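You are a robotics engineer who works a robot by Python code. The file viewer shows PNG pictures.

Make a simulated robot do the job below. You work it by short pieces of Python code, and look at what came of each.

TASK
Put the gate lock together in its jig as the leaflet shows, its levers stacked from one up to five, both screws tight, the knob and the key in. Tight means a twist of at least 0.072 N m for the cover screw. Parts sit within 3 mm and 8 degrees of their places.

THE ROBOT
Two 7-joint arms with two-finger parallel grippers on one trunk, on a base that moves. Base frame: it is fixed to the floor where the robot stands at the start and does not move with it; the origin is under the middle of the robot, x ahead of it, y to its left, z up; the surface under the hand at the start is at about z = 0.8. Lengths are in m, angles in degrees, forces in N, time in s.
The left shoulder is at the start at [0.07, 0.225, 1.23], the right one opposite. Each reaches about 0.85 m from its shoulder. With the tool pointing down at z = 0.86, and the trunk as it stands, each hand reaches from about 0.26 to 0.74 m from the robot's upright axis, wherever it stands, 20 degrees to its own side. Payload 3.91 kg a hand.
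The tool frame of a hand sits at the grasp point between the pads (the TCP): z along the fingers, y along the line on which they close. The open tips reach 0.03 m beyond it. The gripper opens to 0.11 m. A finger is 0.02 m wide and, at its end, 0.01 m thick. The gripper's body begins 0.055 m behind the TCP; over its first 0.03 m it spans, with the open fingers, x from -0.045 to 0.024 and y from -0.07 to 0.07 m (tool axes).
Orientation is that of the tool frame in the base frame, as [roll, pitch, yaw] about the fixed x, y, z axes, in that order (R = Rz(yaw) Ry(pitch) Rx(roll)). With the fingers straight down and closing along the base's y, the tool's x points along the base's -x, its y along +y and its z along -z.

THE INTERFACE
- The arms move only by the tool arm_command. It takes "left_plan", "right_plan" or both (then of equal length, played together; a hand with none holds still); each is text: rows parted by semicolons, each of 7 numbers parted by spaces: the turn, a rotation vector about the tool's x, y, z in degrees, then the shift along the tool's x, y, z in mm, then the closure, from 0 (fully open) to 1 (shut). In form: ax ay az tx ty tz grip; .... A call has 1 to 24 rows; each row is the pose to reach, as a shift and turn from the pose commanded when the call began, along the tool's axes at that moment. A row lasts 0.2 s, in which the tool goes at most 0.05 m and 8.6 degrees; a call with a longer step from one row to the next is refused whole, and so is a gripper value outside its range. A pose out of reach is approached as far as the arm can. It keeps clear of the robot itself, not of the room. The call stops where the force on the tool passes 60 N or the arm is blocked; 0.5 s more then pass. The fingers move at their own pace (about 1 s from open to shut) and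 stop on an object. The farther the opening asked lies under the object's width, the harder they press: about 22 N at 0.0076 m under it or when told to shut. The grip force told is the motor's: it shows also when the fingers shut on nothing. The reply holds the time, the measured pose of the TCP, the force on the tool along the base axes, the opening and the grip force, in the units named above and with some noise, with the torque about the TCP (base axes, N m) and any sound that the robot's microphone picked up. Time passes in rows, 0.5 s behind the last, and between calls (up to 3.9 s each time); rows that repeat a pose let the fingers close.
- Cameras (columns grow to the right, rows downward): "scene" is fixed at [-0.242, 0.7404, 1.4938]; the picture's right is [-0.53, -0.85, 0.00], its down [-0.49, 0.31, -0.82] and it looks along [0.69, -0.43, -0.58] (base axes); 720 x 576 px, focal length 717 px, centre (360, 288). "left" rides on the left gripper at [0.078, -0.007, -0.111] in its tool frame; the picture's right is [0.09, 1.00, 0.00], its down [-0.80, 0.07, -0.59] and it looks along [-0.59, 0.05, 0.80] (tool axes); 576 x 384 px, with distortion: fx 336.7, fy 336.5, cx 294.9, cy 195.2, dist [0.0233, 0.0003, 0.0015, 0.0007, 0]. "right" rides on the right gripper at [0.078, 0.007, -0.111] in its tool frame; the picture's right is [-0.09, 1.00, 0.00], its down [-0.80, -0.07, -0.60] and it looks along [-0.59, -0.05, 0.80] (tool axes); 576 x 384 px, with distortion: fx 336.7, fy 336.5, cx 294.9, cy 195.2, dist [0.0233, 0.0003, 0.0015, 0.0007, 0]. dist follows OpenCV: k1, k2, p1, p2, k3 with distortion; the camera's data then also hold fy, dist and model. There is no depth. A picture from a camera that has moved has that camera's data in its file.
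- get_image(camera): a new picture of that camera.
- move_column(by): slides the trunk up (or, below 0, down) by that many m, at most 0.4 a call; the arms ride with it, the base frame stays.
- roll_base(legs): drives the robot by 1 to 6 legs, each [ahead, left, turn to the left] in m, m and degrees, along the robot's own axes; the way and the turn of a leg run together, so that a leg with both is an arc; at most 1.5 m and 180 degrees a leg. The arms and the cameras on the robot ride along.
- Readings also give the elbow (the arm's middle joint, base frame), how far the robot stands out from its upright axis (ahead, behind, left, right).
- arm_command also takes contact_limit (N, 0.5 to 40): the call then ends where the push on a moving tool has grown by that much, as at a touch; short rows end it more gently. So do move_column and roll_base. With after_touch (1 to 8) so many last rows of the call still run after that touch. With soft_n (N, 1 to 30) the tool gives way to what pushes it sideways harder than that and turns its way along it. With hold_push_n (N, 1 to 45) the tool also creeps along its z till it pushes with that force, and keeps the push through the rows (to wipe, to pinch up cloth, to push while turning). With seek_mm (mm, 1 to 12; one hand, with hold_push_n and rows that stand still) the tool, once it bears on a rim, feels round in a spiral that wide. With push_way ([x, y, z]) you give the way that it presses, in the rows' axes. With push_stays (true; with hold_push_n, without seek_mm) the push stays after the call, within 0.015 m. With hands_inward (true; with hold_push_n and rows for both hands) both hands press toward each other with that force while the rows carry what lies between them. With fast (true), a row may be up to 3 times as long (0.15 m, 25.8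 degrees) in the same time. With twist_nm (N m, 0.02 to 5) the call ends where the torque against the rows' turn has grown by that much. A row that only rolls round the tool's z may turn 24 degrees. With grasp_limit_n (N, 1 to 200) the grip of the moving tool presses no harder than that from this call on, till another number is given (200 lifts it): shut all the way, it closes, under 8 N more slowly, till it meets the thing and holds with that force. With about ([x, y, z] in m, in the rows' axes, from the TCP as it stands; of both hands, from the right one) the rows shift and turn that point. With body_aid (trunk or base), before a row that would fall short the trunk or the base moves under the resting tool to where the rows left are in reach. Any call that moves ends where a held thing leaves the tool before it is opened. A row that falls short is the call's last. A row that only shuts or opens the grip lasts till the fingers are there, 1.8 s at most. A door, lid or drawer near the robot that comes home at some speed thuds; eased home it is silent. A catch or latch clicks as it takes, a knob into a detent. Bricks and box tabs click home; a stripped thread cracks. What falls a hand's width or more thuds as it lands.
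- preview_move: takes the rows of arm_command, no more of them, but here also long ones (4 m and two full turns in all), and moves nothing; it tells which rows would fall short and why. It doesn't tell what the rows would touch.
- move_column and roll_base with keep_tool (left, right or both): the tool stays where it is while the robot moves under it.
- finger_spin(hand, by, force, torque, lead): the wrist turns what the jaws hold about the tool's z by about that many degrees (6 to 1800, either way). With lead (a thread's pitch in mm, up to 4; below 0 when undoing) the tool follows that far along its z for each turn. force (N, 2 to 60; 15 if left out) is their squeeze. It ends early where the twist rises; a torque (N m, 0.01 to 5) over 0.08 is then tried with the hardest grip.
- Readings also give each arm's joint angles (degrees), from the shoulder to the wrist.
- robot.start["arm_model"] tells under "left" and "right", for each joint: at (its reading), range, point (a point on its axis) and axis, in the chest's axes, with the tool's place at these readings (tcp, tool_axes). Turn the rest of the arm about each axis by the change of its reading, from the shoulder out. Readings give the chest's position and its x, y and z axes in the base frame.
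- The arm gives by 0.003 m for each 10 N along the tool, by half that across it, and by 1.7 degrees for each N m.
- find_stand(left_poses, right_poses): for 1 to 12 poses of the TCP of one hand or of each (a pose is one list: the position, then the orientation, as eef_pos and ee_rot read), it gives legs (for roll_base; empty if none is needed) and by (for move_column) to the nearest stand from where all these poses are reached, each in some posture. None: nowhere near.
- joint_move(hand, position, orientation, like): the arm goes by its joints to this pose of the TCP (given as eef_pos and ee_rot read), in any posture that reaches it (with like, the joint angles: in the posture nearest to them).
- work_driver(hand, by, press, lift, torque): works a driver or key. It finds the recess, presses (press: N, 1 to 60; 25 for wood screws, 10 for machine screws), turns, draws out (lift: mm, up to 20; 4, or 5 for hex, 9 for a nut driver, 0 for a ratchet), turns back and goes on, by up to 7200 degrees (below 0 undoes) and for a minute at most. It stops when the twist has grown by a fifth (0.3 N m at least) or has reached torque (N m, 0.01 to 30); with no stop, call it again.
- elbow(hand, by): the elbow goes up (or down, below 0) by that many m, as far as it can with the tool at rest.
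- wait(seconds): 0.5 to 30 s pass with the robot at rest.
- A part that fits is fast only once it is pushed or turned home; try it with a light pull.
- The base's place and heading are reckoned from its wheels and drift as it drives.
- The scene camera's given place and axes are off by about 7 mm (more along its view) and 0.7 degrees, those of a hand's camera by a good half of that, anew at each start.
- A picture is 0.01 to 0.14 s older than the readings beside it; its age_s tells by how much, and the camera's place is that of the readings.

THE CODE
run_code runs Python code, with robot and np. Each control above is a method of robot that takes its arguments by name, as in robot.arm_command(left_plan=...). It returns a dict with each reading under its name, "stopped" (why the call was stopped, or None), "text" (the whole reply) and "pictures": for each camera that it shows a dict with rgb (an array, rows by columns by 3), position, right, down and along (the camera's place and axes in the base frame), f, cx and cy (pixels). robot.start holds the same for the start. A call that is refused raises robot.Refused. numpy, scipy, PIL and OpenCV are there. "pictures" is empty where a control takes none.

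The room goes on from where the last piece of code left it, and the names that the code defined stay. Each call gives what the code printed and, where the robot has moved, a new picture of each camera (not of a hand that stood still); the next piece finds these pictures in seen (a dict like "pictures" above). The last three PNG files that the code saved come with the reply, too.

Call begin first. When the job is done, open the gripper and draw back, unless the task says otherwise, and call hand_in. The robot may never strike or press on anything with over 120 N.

Request:
begin()

```text
The code runs in /workdir/runs/start0.
clock: 0.0
left_eef_pos: [0.3768, 0.4981, 1.1618]
left_ee_rot: [180.0, -0.1, 180.0]
left_wrist_force: [0.1, -0.3, -0.1]
left_torque: [0.02, 0.02, 0.0]
left_grip_width: 0.1102
left_grip_force: 0.0
left_joint angles: [2.2, 131.4, -4.4, 98.4, -81.3, 40.7, 99.1]
left_elbow: [0.0831, 0.4514, 1.4301]
right_eef_pos: [0.3414, -0.2994, 1.1621]
right_ee_rot: [180.0, -0.1, -179.9]
right_wrist_force: [-0.4, 0.1, 0.4]
right_torque: [0.01, -0.02, 0.02]
right_grip_width: 0.11
right_grip_force: 0.0
right_joint angles: [2.1, 129.8, 23.1, 128.4, -79.0, 45.3, 140.7]
right_elbow: [0.0794, -0.4496, 1.4282]
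trunk travel left (down, up): [-0.725, 0.215]
robot x, y, heading: [-0.0009, 0.0001, -0.2]
stands out: [0.422, 0.265, 0.568, 0.53]
chest position: [0.0019, 0.0003, 1.2309]
chest axes: [[1.0, 0.0, -0.0012], [0.0, 1.0, -0.0003], [0.0012, 0.0003, 1.0]]
at 0 s; pictures: scene, right, left
```

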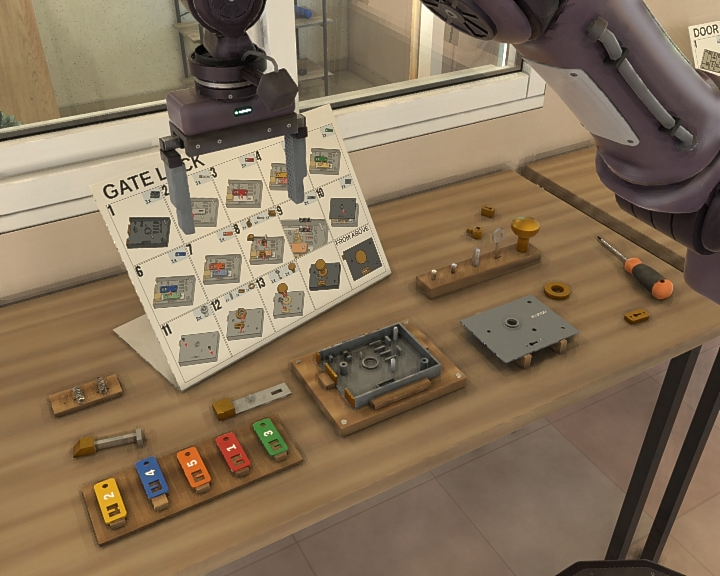

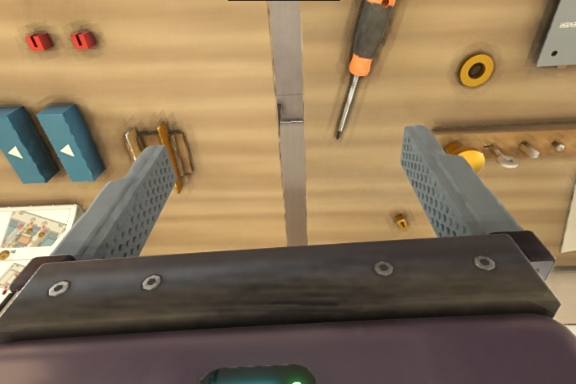

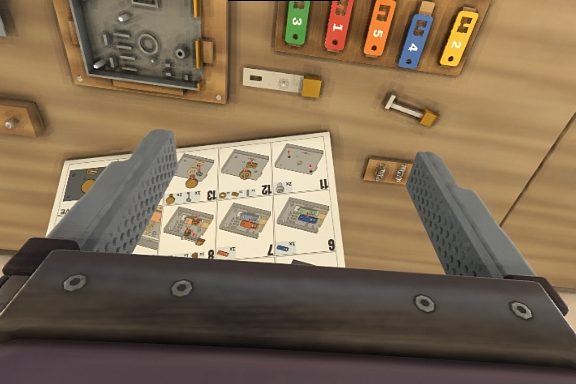

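```python
import os, json
print(os.getcwd(), os.listdir('.'))
print(robot.start.keys())
for k,v in robot.start.items():
    if k not in ('pictures','text'): print(k, v)
for c,p in robot.start['pictures'].items():
    print(c, {k:(v if k!='rgb' else v.shape) for k,v in p.items()})
print([m for m in dir(robot) if not m.startswith('_')])
from PIL import Image
im=Image.fromarray(robot.start['pictures']['scene']['rgb'])
im.crop((80,90,420,400)).resize((1360,1240),Image.LANCZOS).save('a.png')
im.crop((280,180,700,450)).resize((1680,1080),Image.LANCZOS).save('b.png')
```

```text
/workdir/runs/start0 ['now.json', '.link', '.new', '.mark', '.shown', 'printed.txt', 'pics']
dict_keys(['stopped', 'text', 'clock', 'left_eef_pos', 'left_ee_rot', 'left_wrist_force', 'left_torque', 'left_grip_width', 'left_grip_force', 'left_joint angles', 'left_elbow', 'right_eef_pos', 'right_ee_rot', 'right_wrist_force', 'right_torque', 'right_grip_width', 'right_grip_force', 'right_joint angles', 'right_elbow', 'trunk travel left (down, up)', 'robot x, y, heading', 'stands out', 'chest position', 'chest axes', 'pictures', 'arm_model'])
stopped None
clock 0.0
left_eef_pos [0.3768, 0.4981, 1.1618]
left_ee_rot [180.0, -0.1, 180.0]
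left_wrist_force [0.1, -0.3, -0.1]
left_torque [0.02, 0.02, 0.0]
left_grip_width 0.1102
left_grip_force 0.0
left_joint angles [2.2, 131.4, -4.4, 98.4, -81.3, 40.7, 99.1]
left_elbow [0.0831, 0.4514, 1.4301]
right_eef_pos [0.3414, -0.2994, 1.1621]
right_ee_rot [180.0, -0.1, -179.9]
right_wrist_force [-0.4, 0.1, 0.4]
right_torque [0.01, -0.02, 0.02]
right_grip_width 0.11
right_grip_force 0.0
right_joint angles [2.1, 129.8, 23.1, 128.4, -79.0, 45.3, 140.7]
right_elbow [0.0794, -0.4496, 1.4282]
trunk travel left (down, up) [-0.725, 0.215]
robot x, y, heading [-0.0009, 0.0001, -0.2]
stands out [0.422, 0.265, 0.568, 0.53]
chest position [0.0019, 0.0003, 1.2309]
chest axes [[1.0, 0.0, -0.0012], [0.0, 1.0, -0.0003], [0.0012, 0.0003, 1.0]]
arm_model {'left': {'at': [2.19, 131.44, -4.44, 98.36, -81.26, 40.66, 99.08], 'range': [[-66.0, 170.0], [-23.0, 147.0], [-147.0, 147.0], [2.0, 144.0], [-84.0, 84.0], [-115.0, 115.0], [-172.0, 172.0]], 'point': [[0.0685, 0.1547, -0.0004], [0.0685, 0.2247, -0.0004], [0.0662, 0.2921, 0.0592], [0.0806, 0.4505, 0.1977], [0.3657, 0.4489, 0.178], [0.3734, 0.4972, 0.1212], [0.3734, 0.4972, 0.0662]], 'axis': [[0.0, -1.0, -0.0003], [0.9992, 0.0, 0.0394], [0.0261, -0.7495, -0.6615], [-0.0479, 0.66, -0.7497], [-0.1194, -0.749, -0.6517], [-0.9875, 0.1579, -0.0005], [-0.0005, 0.0, 1.0]], 'slides': [False, False, False, False, False, False, False], 'tcp': [0.3735, 0.4972, -0.0688], 'tool_axes': [[-1.0, 0.0001, -0.0005], [0.0001, 1.0, 0.0], [0.0005, 0.0, -1.0]]}, 'right': {'at': [2.14, 129.82, 23.15, 128.38, -79.01, 45.25, 140.74], 'range': [[-66.0, 170.0], [-23.0, 147.0], [-147.0, 147.0], [2.0, 144.0], [-84.0, 84.0], [-115.0, 115.0], [-172.0, 172.0]], 'point': [[0.0685, -0.1553, -0.0005], [0.0685, -0.2253, -0.0005], [0.0663, -0.2945, 0.0571], [0.0792, -0.4508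, 0.1982], [0.2971, -0.2675, 0.1745], [0.3385, -0.3012, 0.1218], [0.3385, -0.3012, 0.0668]], 'axis': [[0.0, -1.0, -0.0003], [-0.9993, 0.0, -0.0386], [-0.0247, -0.7682, 0.6397], [-0.4201, 0.5887, 0.6907], [0.5439, -0.4459, 0.7109], [0.6331, 0.7741, 0.0012], [0.0015, 0.0003, -1.0]], 'slides': [False, False, False, False, False, False, False], 'tcp': [0.3387, -0.3012, -0.0682], 'tool_axes': [[-1.0, 0.0003, -0.0015], [0.0003, 1.0, 0.0003], [0.0015, 0.0003, -1.0]]}}
scene {'position': array([-0.242 ,  0.7404,  1.4938]), 'right': array([-0.5278, -0.8494,  0.    ]), 'down': array([-0.492 ,  0.3057, -0.8151]), 'along': array([ 0.6924, -0.4302, -0.5793]), 'f': 717.4, 'cx': 360.0, 'cy': 288.0, 'age_s': 0.092, 'rgb': (576, 720, 3)}
right {'position': array([ 0.2655, -0.2939,  1.2739]), 'right': array([ 8.740e-02,  9.962e-01, -1.000e-04]), 'down': array([ 0.8024, -0.0703,  0.5926]), 'along': array([ 0.5903, -0.0519, -0.8055]), 'f': 336.7, 'cx': 294.9, 'cy': 195.2, 'fy': 336.5, 'dist': array([0.0233, 0.0003, 0.0015, 0.0007, 0.    ]), 'model': 'radial', 'age_s': 0.099, 'rgb': (384, 576, 3)}
left {'position': array([0.2971, 0.4912, 1.2718]), 'right': array([-0.0869,  0.9962, -0.0014]), 'down': array([0.802 , 0.0708, 0.5931]), 'along': array([ 0.591 ,  0.0504, -0.8052]), 'f': 336.7, 'cx': 294.9, 'cy': 195.2, 'fy': 336.5, 'dist': array([0.0233, 0.0003, 0.0015, 0.0007, 0.    ]), 'model': 'radial', 'age_s': 0.093, 'rgb': (384, 576, 3)}
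['Refused', 'start']
at 0 s; pictures: a.png, b.png
```

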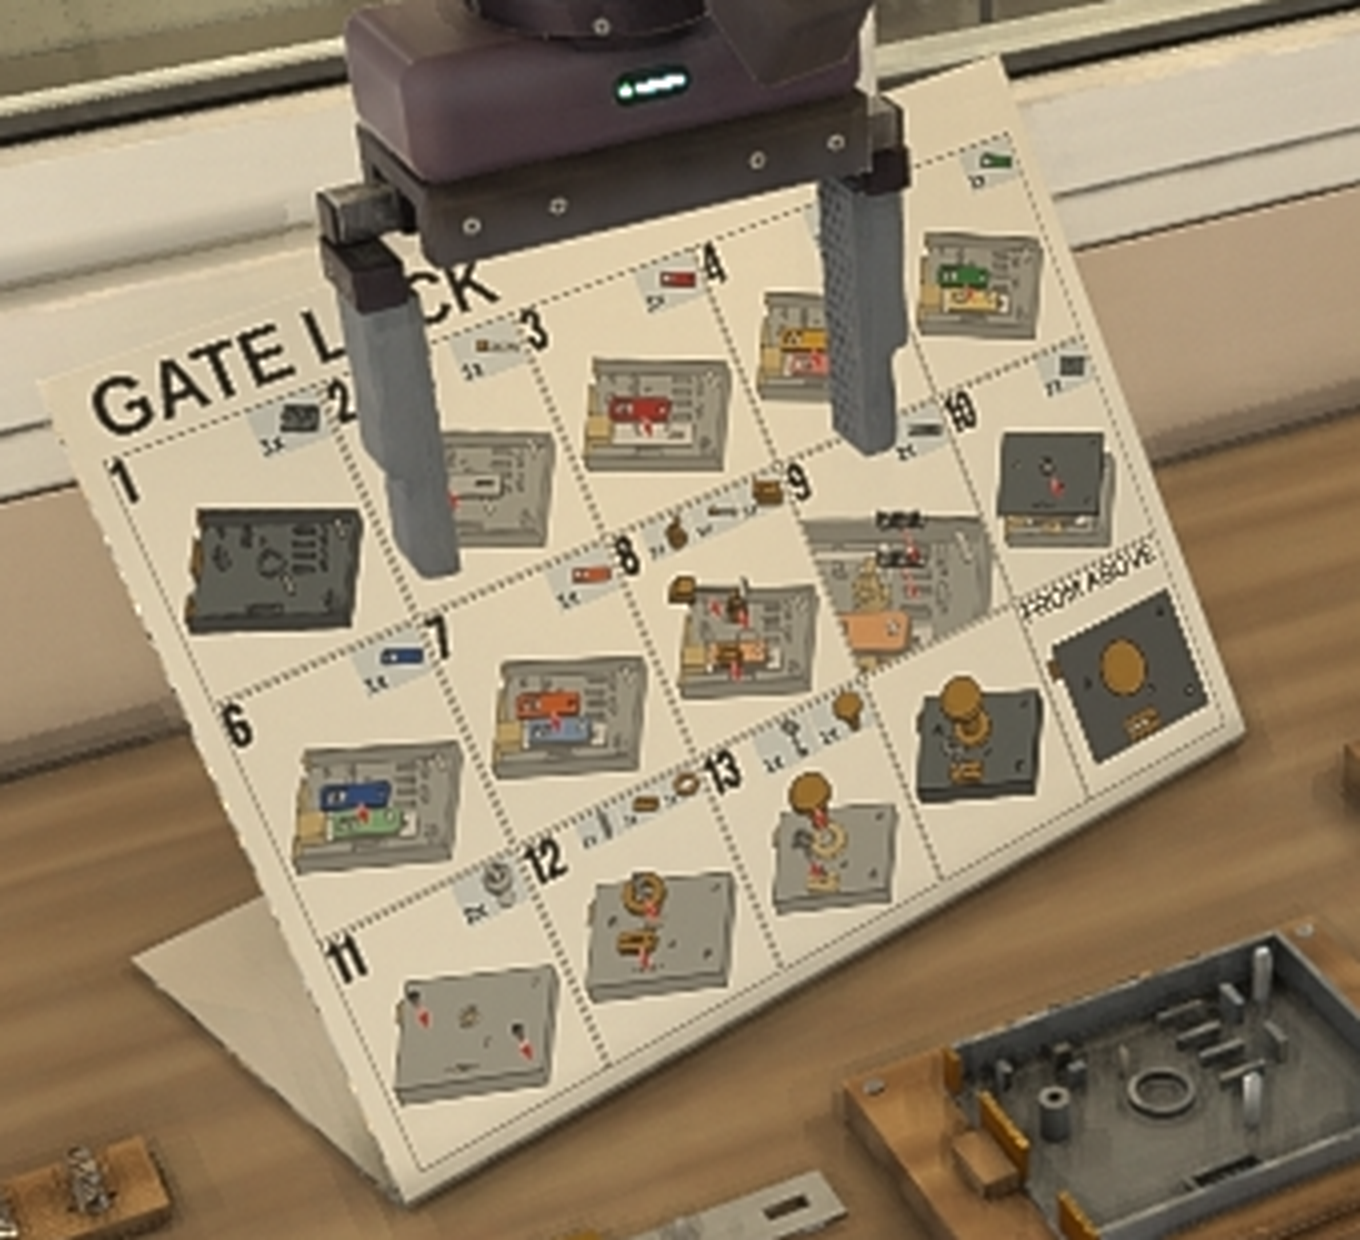

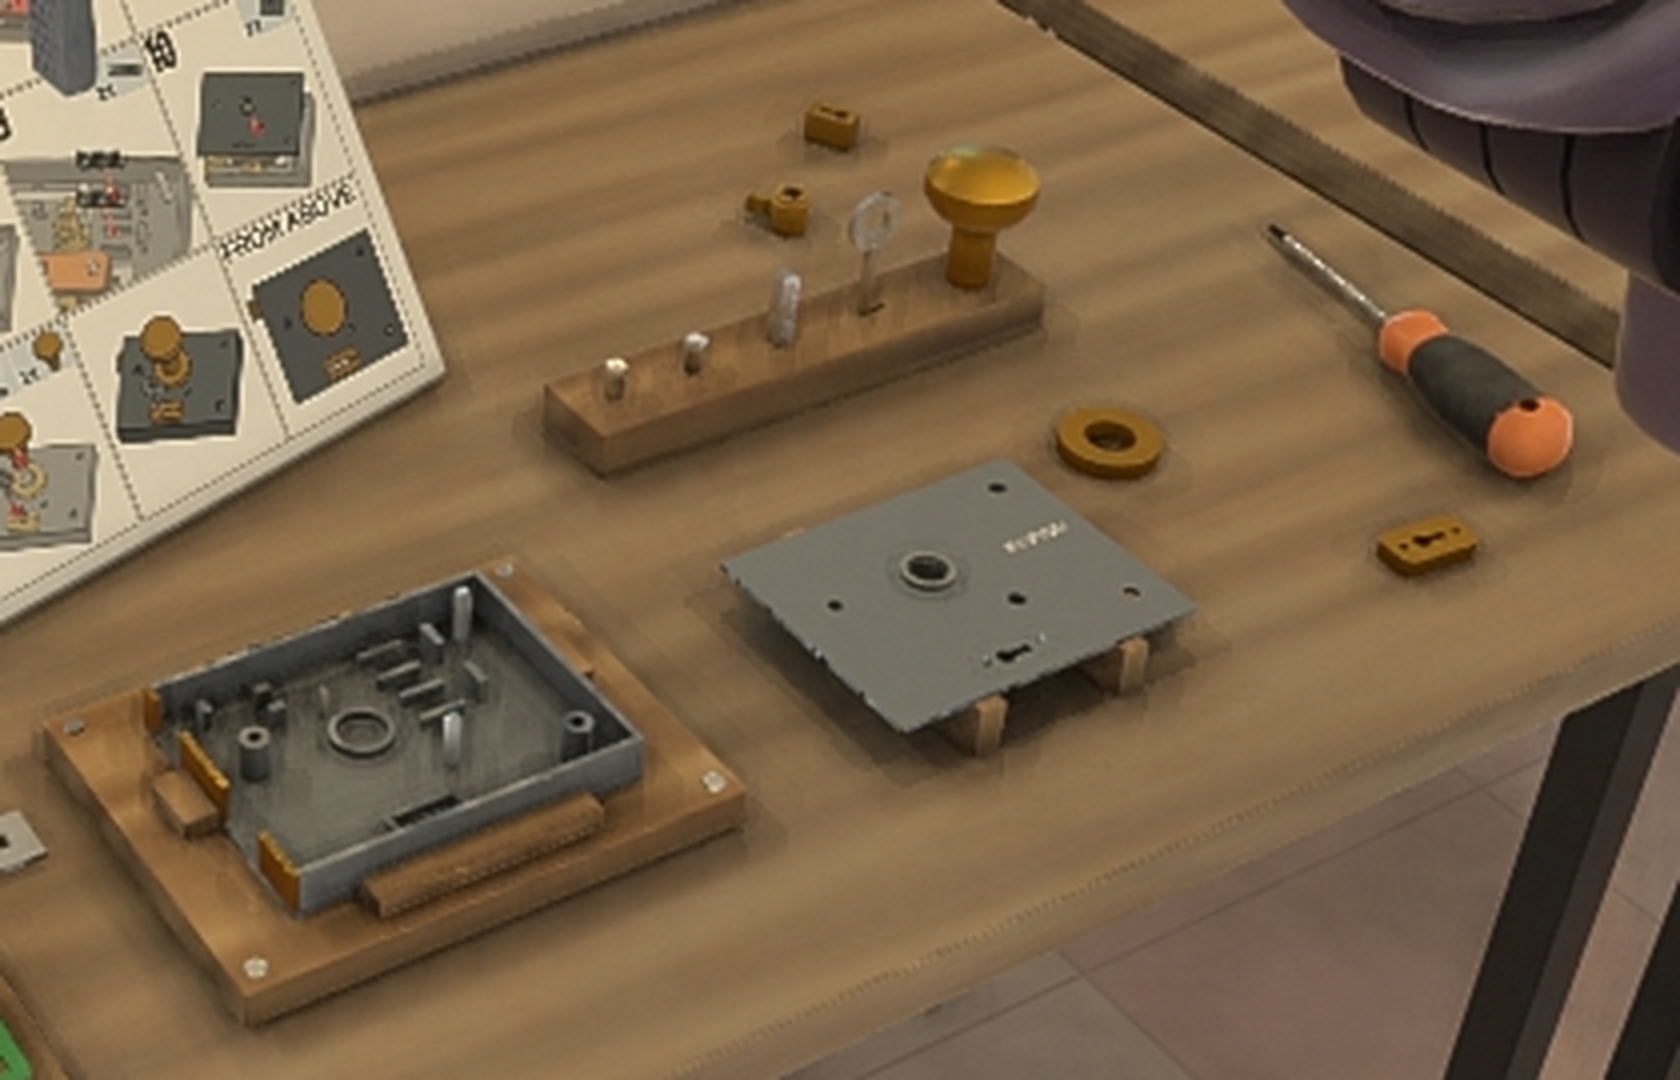

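```python
lib = r'''
import numpy as np, cv2, pickle, os
from scipy.spatial.transform import Rotation as Rot
from PIL import Image, ImageDraw
np.set_printoptions(precision=4, suppress=True, linewidth=160)
def RM(rpy): return Rot.from_euler('xyz', rpy, degrees=True).as_matrix()
def RPY(R): return Rot.from_matrix(R).as_euler('xyz', degrees=True)
def Rz(a): return Rot.from_euler('z',a,degrees=True).as_matrix()
def Ry(a): return Rot.from_euler('y',a,degrees=True).as_matrix()
def Rx(a): return Rot.from_euler('x',a,degrees=True).as_matrix()
RD = np.array([[-1.,0,0],[0,1,0],[0,0,-1]])
def down(yaw=0,tilt=0):
    # yaw about base z; tilt about the tool y
    return Rz(yaw)@RD@Ry(tilt)
def camR(p): return np.array([p['right'],p['down'],p['along']],float).T
def camK(p): return np.array([[p['f'],0,p['cx']],[0,p.get('fy',p['f']),p['cy']],[0,0,1.]])
def camD(p): return np.array(p.get('dist',np.zeros(5)),float)
def ray(p,uv):
    n=cv2.undistortPoints(np.array(uv,float).reshape(-1,1,2),camK(p),camD(p)).reshape(-1,2)
    d=np.c_[n,np.ones(len(n))]@camR(p).T
    d/=np.linalg.norm(d,axis=1)[:,None]
    return d if np.ndim(uv)>1 else d[0]
def onz(p,uv,z):
    d=ray(p,uv); o=np.array(p['position'],float)
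    if d.ndim==1: return o+d*(z-o[2])/d[2]
    return o+d*((z-o[2])/d[:,2])[:,None]
def proj(p,X):
    X=np.array(X,float); Y=(X.reshape(-1,3)-p['position'])@camR(p)
    x=Y[:,0]/Y[:,2]; y=Y[:,1]/Y[:,2]; k1,k2,p1,p2,k3=camD(p); r2=x*x+y*y
    s=1+k1*r2+k2*r2**2+k3*r2**3
    xd=x*s+2*p1*x*y+p2*(r2+2*x*x); yd=y*s+p1*(r2+2*y*y)+2*p2*x*y
    K=camK(p); uv=np.c_[K[0,0]*xd+K[0,2],K[1,1]*yd+K[1,2]]
    return uv if X.ndim>1 else uv[0]
def tri(obs):
    A=np.zeros((3,3)); b=np.zeros(3)
    for p,uv in obs:
        d=ray(p,uv); M=np.eye(3)-np.outer(d,d); A+=M; b+=M@p['position']
    X=np.linalg.solve(A,b)
    return X,[np.round(proj(p,X)-uv,1) for p,uv in obs]
'''
open('lib.py','w').write(lib); exec(lib)
S=robot.start['pictures']['scene']
for n,uv,z in [('leaf BL',(182,390),.8),('leaf BR',(391,276),.8),('case',(378,368),.82),('lever2',(110,502),.82),('lever3',(269,437),.82),('bolt',(250,402),.8),('latch',(108,441),.8),('springs',(87,392),.81),('cover',(520,328),.82),('rack0',(434,277),.815),('knob',(523,250),.815),('follower',(476,233),.8),('block',(488,213),.8),('rose',(557,291),.8),('esc',(637,317),.8),('drv tip',(598,238),.8),('drv end',(665,292),.81)]:
    print(n,onz(S,uv,z))
L=robot.start['pictures']['left']
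print(tri([(S,(182,390)),(L,(330,132))]))
print(tri([(S,(391,276)),(L,(64,160))]))
print(tri([(S,(223,408)),(L,(312,88))]))
print(os.listdir('pics'))
```

```text
leaf BL [0.5099 0.5648 0.8   ]
leaf BR [0.5894 0.1615 0.8   ]
case [0.3857 0.3207 0.82  ]
lever2 [0.3557 0.7052 0.82  ]
lever3 [0.3495 0.5073 0.82  ]
bolt [0.4384 0.4943 0.8   ]
latch [0.47  0.679 0.8  ]
springs [0.5638 0.679  0.81  ]
cover [0.3482 0.0905 0.82  ]
rack0 [0.531  0.1147 0.815 ]
knob [ 0.5158 -0.0691  0.815 ]
follower [ 0.6236 -0.053   0.8   ]
block [ 0.6703 -0.1214  0.8   ]
rose [ 0.4074 -0.048   0.8   ]
esc [ 0.2892 -0.1048  0.8   ]
drv tip [ 0.4904 -0.2333  0.8   ]
drv end [ 0.3029 -0.1844  0.81  ]
(array([0.5224, 0.5636, 0.7901]), [array([-1.4, -0.4]), array([-0.9, -0.9])])
(array([0.6203, 0.1349, 0.7762]), [array([ 2.3, -1.8]), array([ 3.9, -0.2])])
(array([0.4568, 0.5282, 0.791 ]), [array([-0.7, -0.1]), array([-0.6, -0.4])])
['001_scene.png', '001_right.png', '000_scene.png', '000_left.json', '001_right.json', '000_left.png', '000_scene.json', '000_right.png', '001_left.png', '001_left.json', '001_scene.json', '000_right.json']
at 0 s; pictures: none, as the robot has not moved
```

```python
lib2 = r'''
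ST={'last':robot.start}
GR={'left':0.0,'right':0.0}
CMD={}
PICS={}
def meas(h,r=None):
    r=r or ST['last']
    return np.array(r[h+'_eef_pos'],float), RM(r[h+'_ee_rot'])
def sync(h): CMD[h]=meas(h)
for _h in ('left','right'): sync(_h)
def upd(r):
    ST['last']=r; return r
def rep(h,r=None,tag=''):
    r=r or ST['last']
    print(tag,h,'pos',r[h+'_eef_pos'],'rot',r[h+'_ee_rot'],'F',r[h+'_wrist_force'],'T',r[h+'_torque'],'w',r[h+'_grip_width'],'gf',r[h+'_grip_force'],'stop',r['stopped'], {k:v for k,v in r.items() if 'sound' in k or 'heard' in k})
def rowtxt(p0,R0,p,R,g):
    rv=Rot.from_matrix(R0.T@R).as_rotvec(degrees=True); t=R0.T@(p-p0)*1000
    return ' '.join('%.3f'%x for x in (*rv,*t))+' %.4f'%g
def path(p0,R0,p1,R1,step=0.03,astep=7.0,nmin=1):
    rv=Rot.from_matrix(R0.T@R1).as_rotvec()
    n=int(max(nmin,np.ceil(np.linalg.norm(p1-p0)/step-1e-6),np.ceil(np.degrees(np.linalg.norm(rv))/astep-1e-6)))
    return [(p0+(p1-p0)*i/n, R0@Rot.from_rotvec(rv*i/n).as_matrix()) for i in range(1,n+1)]
def play(h,poses,g=None,**kw):
    if g is not None: GR[h]=g
    r=None
    for i in range(0,len(poses),24):
        ch=poses[i:i+24]; p0,R0=CMD[h]
        plan='; '.join(rowtxt(p0,R0,p,R,GR[h]) for p,R in ch)
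        r=upd(robot.arm_command(**{h+'_plan':plan},**kw))
        if r['stopped'] or any(k in kw for k in ('hold_push_n','soft_n')):
            sync(h)
            if r['stopped']: break
        else: CMD[h]=ch[-1]
    return r
def move(h,p=None,R=None,g=None,step=0.03,astep=7.0,hold=0,nmin=1,**kw):
    p0,R0=CMD[h]
    p=p0 if p is None else np.array(p,float); R=R0 if R is None else R
    ps=path(p0,R0,p,R,step,astep,nmin); ps+= [ps[-1]]*hold
    r=play(h,ps,g,**kw)
    pm,Rm=meas(h)
    e=np.linalg.norm(pm-p); a=np.degrees(Rot.from_matrix(Rm.T@R).magnitude())
    if r['stopped'] and 'contact_limit' not in kw: print('STOPPED',r['stopped'])
    if not r['stopped'] and (e>0.004 or a>2): print('OFF by',e,a, r['text'][-300:])
    return r
def rel(h,d,**kw): return move(h,CMD[h][0]+np.array(d,float),**kw)
def grip(h,g,n=1,**kw):
    return play(h,[CMD[h]]*n,g,**kw)
def gw(w): return float(np.clip(1-w/0.11,0,1))
def prev(h,p,R):
    p0,R0=CMD[h]
    r=robot.preview_move(**{h+'_plan':rowtxt(p0,R0,np.array(p,float),R,GR[h])})
    return r['text']
def snap(c,name=None,n=1):
    acc=None
    for i in range(n):
        r=robot.get_image(camera=c); p=dict(r['pictures'][c])
        acc=p['rgb'].astype(np.float32) if acc is None else acc+p['rgb']
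    p['rgb']=np.clip(acc/n+0.5,0,255).astype(np.uint8)
    if c!='scene':
        p['hand']=c; p['tool']=meas(c,r if c+'_eef_pos' in r else None); p['cmd']=CMD[c]
    if name:
        PICS[name]=p
        os.makedirs('keep',exist_ok=True); pickle.dump(p,open('keep/%s.pk'%name,'wb'))
    return p
def show(p,fn='a.png',box=None,s=3,rot=False,grid=0,marks=None,gamma=1):
    a=p['rgb'] if isinstance(p,dict) else p
    if gamma!=1: a=(255*(a/255.)**gamma).astype(np.uint8)
    im=Image.fromarray(a)
    box=box or (0,0,im.width,im.height); box=tuple(int(b) for b in box)
    im=im.crop(box); im=im.resize((int(im.width*s),int(im.height*s)),Image.BICUBIC)
    d=ImageDraw.Draw(im)
    f=lambda u,v:((u+0.5-box[0])*s,(v+0.5-box[1])*s)
    if grid:
        for u in range(-(-box[0]//grid)*grid,box[2],grid):
            x=f(u,0)[0]; d.line([(x,0),(x,8)],fill=(0,255,255)); d.text((x+2,8),str(u),fill=(0,255,255))
            for v in range(-(-box[1]//grid)*grid,box[3],grid):
                y=f(0,v)[1]; d.ellipse([x-1,y-1,x+1,y+1],fill=(0,255,255))
        for v in range(-(-box[1]//grid)*grid,box[3],grid):
            y=f(0,v)[1]; d.line([(0,y),(8,y)],fill=(0,255,255)); d.text((10,y-5),str(v),fill=(0,255,255))
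    for m in marks or []:
        m=np.array(m,float)
        if m.ndim==1:
            x,y=f(*m); d.line([(x-5,y),(x+5,y)],fill=(255,0,255)); d.line([(x,y-5),(x,y+5)],fill=(255,0,255))
        else: d.line([f(*q) for q in m],fill=(0,255,0))
    if rot: im=im.rotate(180)
    if fn: im.save(fn)
    return im
'''
open('lib2.py','w').write(lib2); exec(lib2)
# leaflet plane estimate
BL=np.array([0.515,0.565,0.795]); BR=np.array([0.595,0.155,0.795])
e1=(BR-BL)/np.linalg.norm(BR-BL); hz=np.cross([0,0,1],e1)
print(np.linalg.norm(BR-BL),e1,hz)
for P0,uv in ((BL,(92,184)),(BR,(330,104))):
    d=ray(S,uv); t=((P0-S['position'])@e1)/(d@e1); X=S['position']+t*d
    print(X, np.linalg.norm(X-P0), np.degrees(np.arctan2((X-P0)[2],(X-P0)@hz)))
print(prev('left',[0.45,0.40,1.05],down(11,-25)))
print(down(11,-25))
```

```text
0.4177319714841084 [ 0.1915 -0.9815  0.    ] [ 0.9815  0.1915 -0.    ]
[0.6587 0.593  1.0615] 0.3041148897616453 61.218868304465
[0.7459 0.1844 1.0587] 0.30525799931401176 59.75486127427489
every row is in reach
[[-0.8897 -0.1908  0.4149]
 [-0.1729  0.9816  0.0806]
 [-0.4226  0.     -0.9063]]
at 0 s; pictures: scene
```

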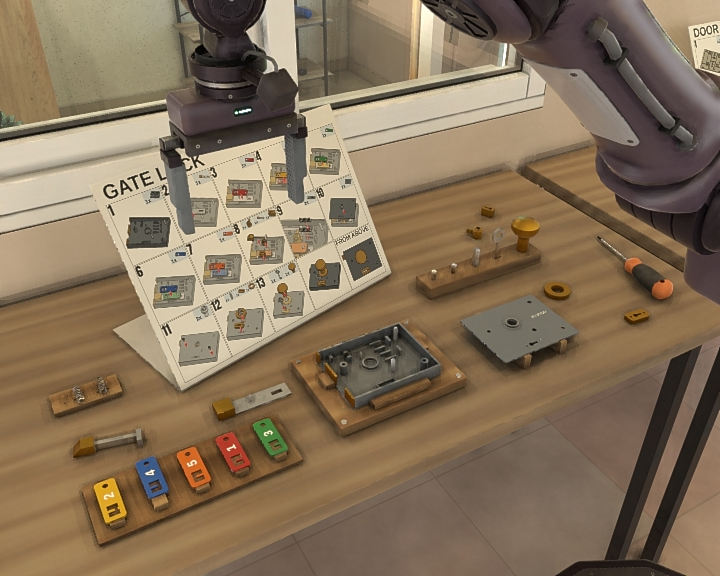

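```python
CAMOFF={'left':np.array([0.078,-0.007,-0.111]),'right':np.array([0.078,0.007,-0.111])}
LC=np.array([0.629,0.375,0.925]); LN=np.array([-0.85,-0.166,0.5]); LU=np.cross(LN,e1); LU*=np.sign(LU[2])
def leafpose(a,b,dist):
    R=down(11,-25); c=LC+a*e1+b*LU+dist*LN
    return c-R@CAMOFF['left'],R
p,R=leafpose(0,0.05,0.33); print(p, prev('left',p,R))
r=move('left',p,R); rep('left'); print(r['text'])
P=snap('left','leaf0',3); show(P,'a.png',s=2.5,rot=True)
```

```text
[0.4871 0.3543 1.0657] every row is in reach
 left pos [0.4872, 0.3537, 1.0639] rot [-179.8, 24.7, -168.8] F [0.1, 0.9, 0.0] T [-0.03, -0.04, 0.02] w 0.1102 gf 0.0 stop None {}
clock: 2.0
left_eef_pos: [0.4872, 0.3537, 1.0639]
left_ee_rot: [-179.8, 24.7, -168.8]
left_wrist_force: [0.1, 0.9, 0.0]
left_torque: [-0.03, -0.04, 0.02]
left_grip_width: 0.1102
left_grip_force: 0.0
left_joint angles: [-16.2, 125.7, 13.3, 120.3, -52.6, 4.8, 150.1]
left_elbow: [0.1404, 0.4665, 1.3967]
right_eef_pos: [0.341, -0.2996, 1.1624]
right_ee_rot: [180.0, -0.1, -179.9]
right_wrist_force: [-0.3, 0.1, -0.1]
right_torque: [0.02, -0.01, -0.01]
right_grip_width: 0.11
right_grip_force: 0.1
right_joint angles: [2.2, 129.8, 23.1, 128.5, -79.0, 45.3, 140.8]
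right_elbow: [0.0794, -0.4496, 1.4282]
left joints allow a turn about the tool's z of: [330.0, -20.0]
trunk travel left (down, up): [-0.725, 0.215]
robot x, y, heading: [-0.0009, 0.0001, -0.2]
stands out: [0.519, 0.265, 0.547, 0.531]
chest position: [0.002, 0.0005, 1.2305]
chest axes: [[1.0, 0.0001, -0.0012], [-0.0001, 1.0, -0.0001], [0.0012, 0.0001, 1.0]]
at 2 s; pictures: scene, left, a.png
```

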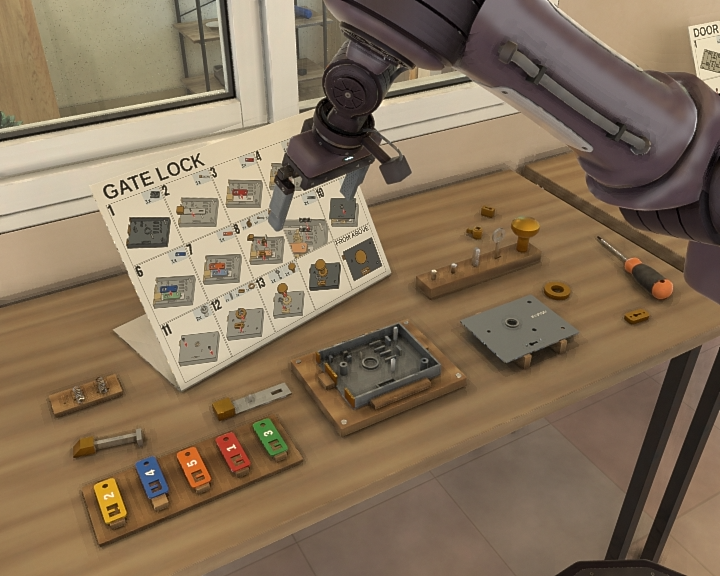

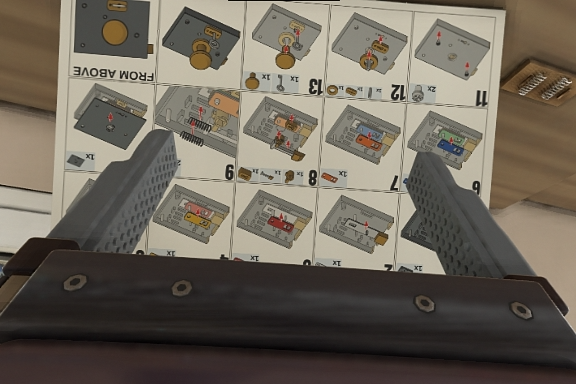

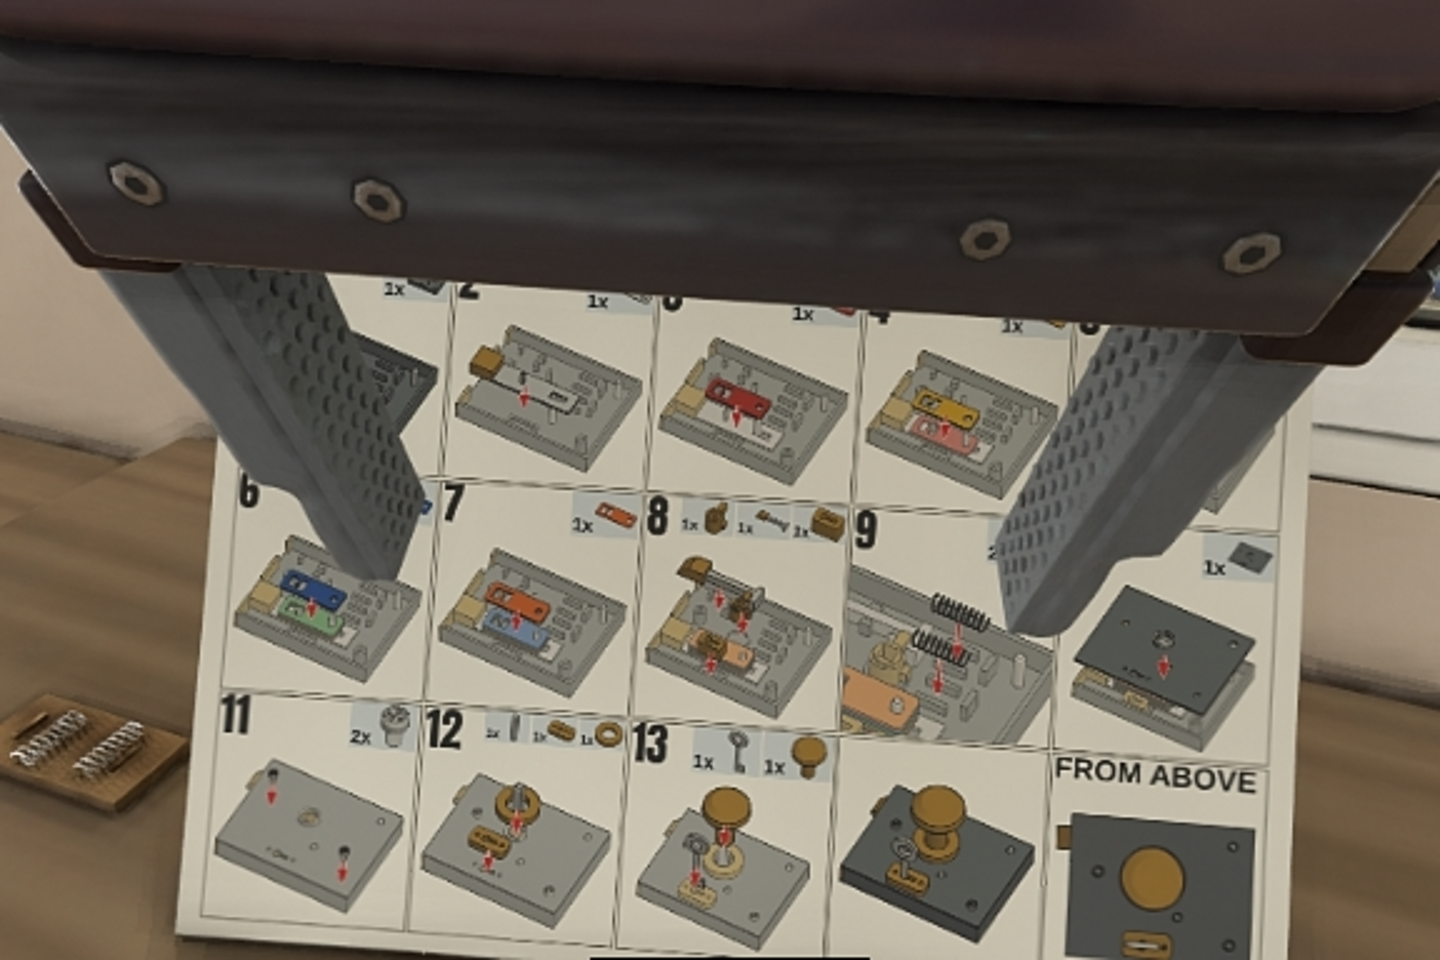

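```python
p,R=leafpose(0.0,0.03,0.25); move('left',p,R); P1=snap('left','leaf1',3)
# plane from feature matches
def match(Pa,Pb):
    sift=cv2.SIFT_create()
    up=lambda P:cv2.resize(cv2.cvtColor(P['rgb'],cv2.COLOR_RGB2GRAY),None,fx=2,fy=2,interpolation=cv2.INTER_CUBIC)
    ka,da=sift.detectAndCompute(up(Pa),None); kb,db=sift.detectAndCompute(up(Pb),None)
    m=cv2.BFMatcher().knnMatch(da,db,k=2); out=[]
    for a,b in m:
        if a.distance<0.7*b.distance: out.append(((np.array(ka[a.queryIdx].pt)+.5)/2-.5,(np.array(kb[a.trainIdx].pt)+.5)/2-.5))
    return out
ms=match(PICS['leaf0'],P1); D=[]
for a,b in ms:
    if np.linalg.norm(a-b)>12:
        X,res=tri([(PICS['leaf0'],a),(P1,b)])
        if np.abs(res).max()<1.5: D.append([(X-LC)@e1,(X-LC)@LU,(X-LC)@LN])
D=np.array(D); print(len(D), np.percentile(D[:,2],[10,25,50,75,90]))
show(P1,'a.png',s=2.5,rot=True)
```

```text
329 [-0.0128 -0.0022  0.002   0.0132  0.0248]
at 3 s; pictures: scene, left, a.png
```

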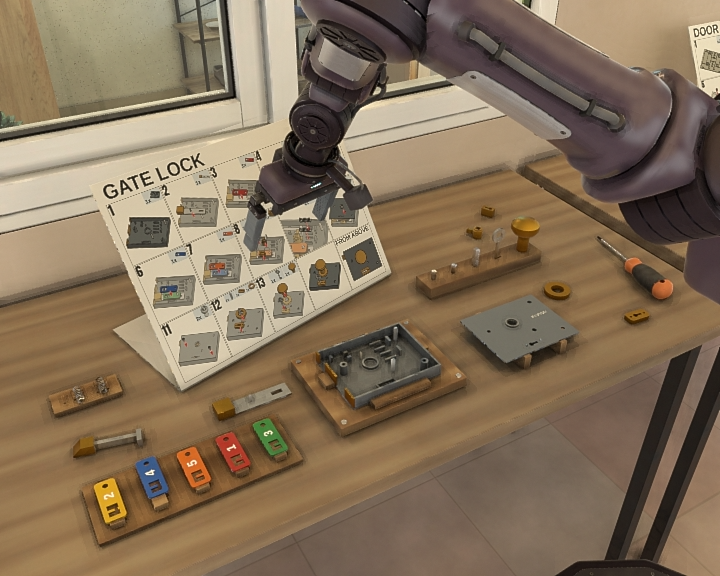

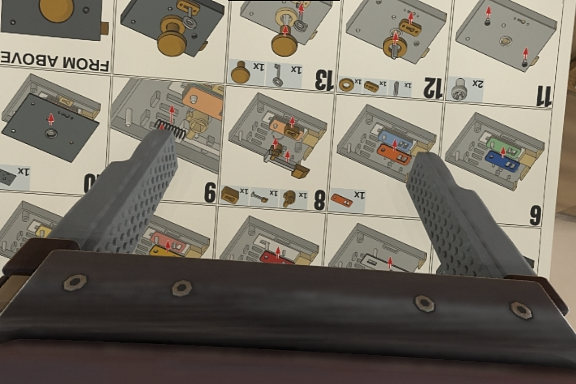

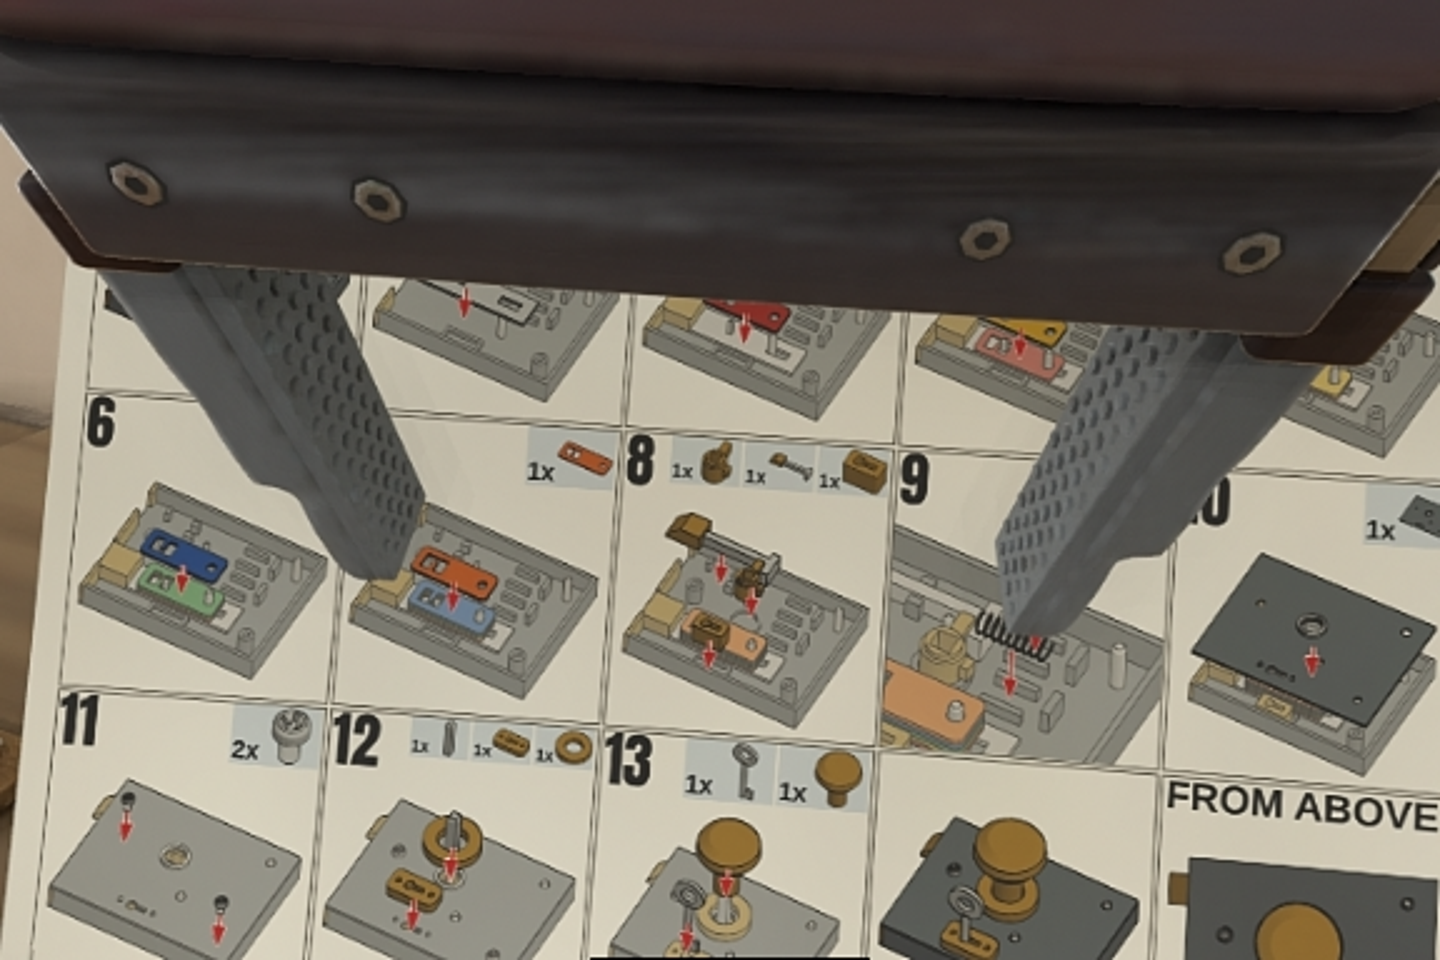

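```python
def rectify(P,O,ex,ey,w,h,ppm=8000):
    xs=(np.arange(int(w*ppm))+.5)/ppm-w/2; ys=h/2-(np.arange(int(h*ppm))+.5)/ppm
    X=O+xs[None,:,None]*ex+ys[:,None,None]*ey
    uv=proj(P,X.reshape(-1,3)).reshape(len(ys),len(xs),2).astype(np.float32)
    return cv2.remap(P['rgb'],uv[...,0],uv[...,1],cv2.INTER_CUBIC)
outs={}
for nm,a,b in [('p8',0,-0.011),('p9',0.08,-0.011),('p14',0.12,-0.093),('p13',0.0,-0.093),('p12',-0.1,-0.093),('p2',-0.1,0.07),('p3',0.02,0.07)]:
    p,R=leafpose(a,b+0.05,0.195); r=move('left',p,R,step=0.02,hold=1)
    print(nm,r['left_wrist_force'])
    P=snap('left',nm,4); outs[nm]=rectify(P,LC+a*e1+b*LU,e1,LU,0.18,0.095,8000)
Image.fromarray(np.vstack([outs['p8'],outs['p9']])).save('a.png')
Image.fromarray(np.vstack([outs['p12'],outs['p14']])).save('b.png')
Image.fromarray(np.vstack([outs['p2'],outs['p3']])).save('c.png')
```

```text
p8 [-0.7, -0.8, 0.3]
p9 [-0.1, -0.1, 0.4]
p14 [0.3, -1.1, 0.4]
OFF by 0.004110825991806856 0.22360677504512 allow a turn about the tool's z of: [330.0, -30.0]
trunk travel left (down, up): [-0.725, 0.215]
robot x, y, heading: [-0.0009, 0.0001, -0.2]
stands out: [0.587, 0.265, 0.544, 0.53]
chest position: [0.0012, 0.0001, 1.2295]
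chest axes: [[1.0, 0.0, -0.0014], [0.0, 1.0, -0.0005], [0.0014, 0.0005, 1.0]]
p13 [0.3, -0.1, -0.1]
p12 [0.7, 0.2, 0.7]
p2 [0.6, -1.3, -0.4]
p3 [0.3, 0.4, -0.3]
at 15 s; pictures: scene, left, a.png, b.png, c.png
```

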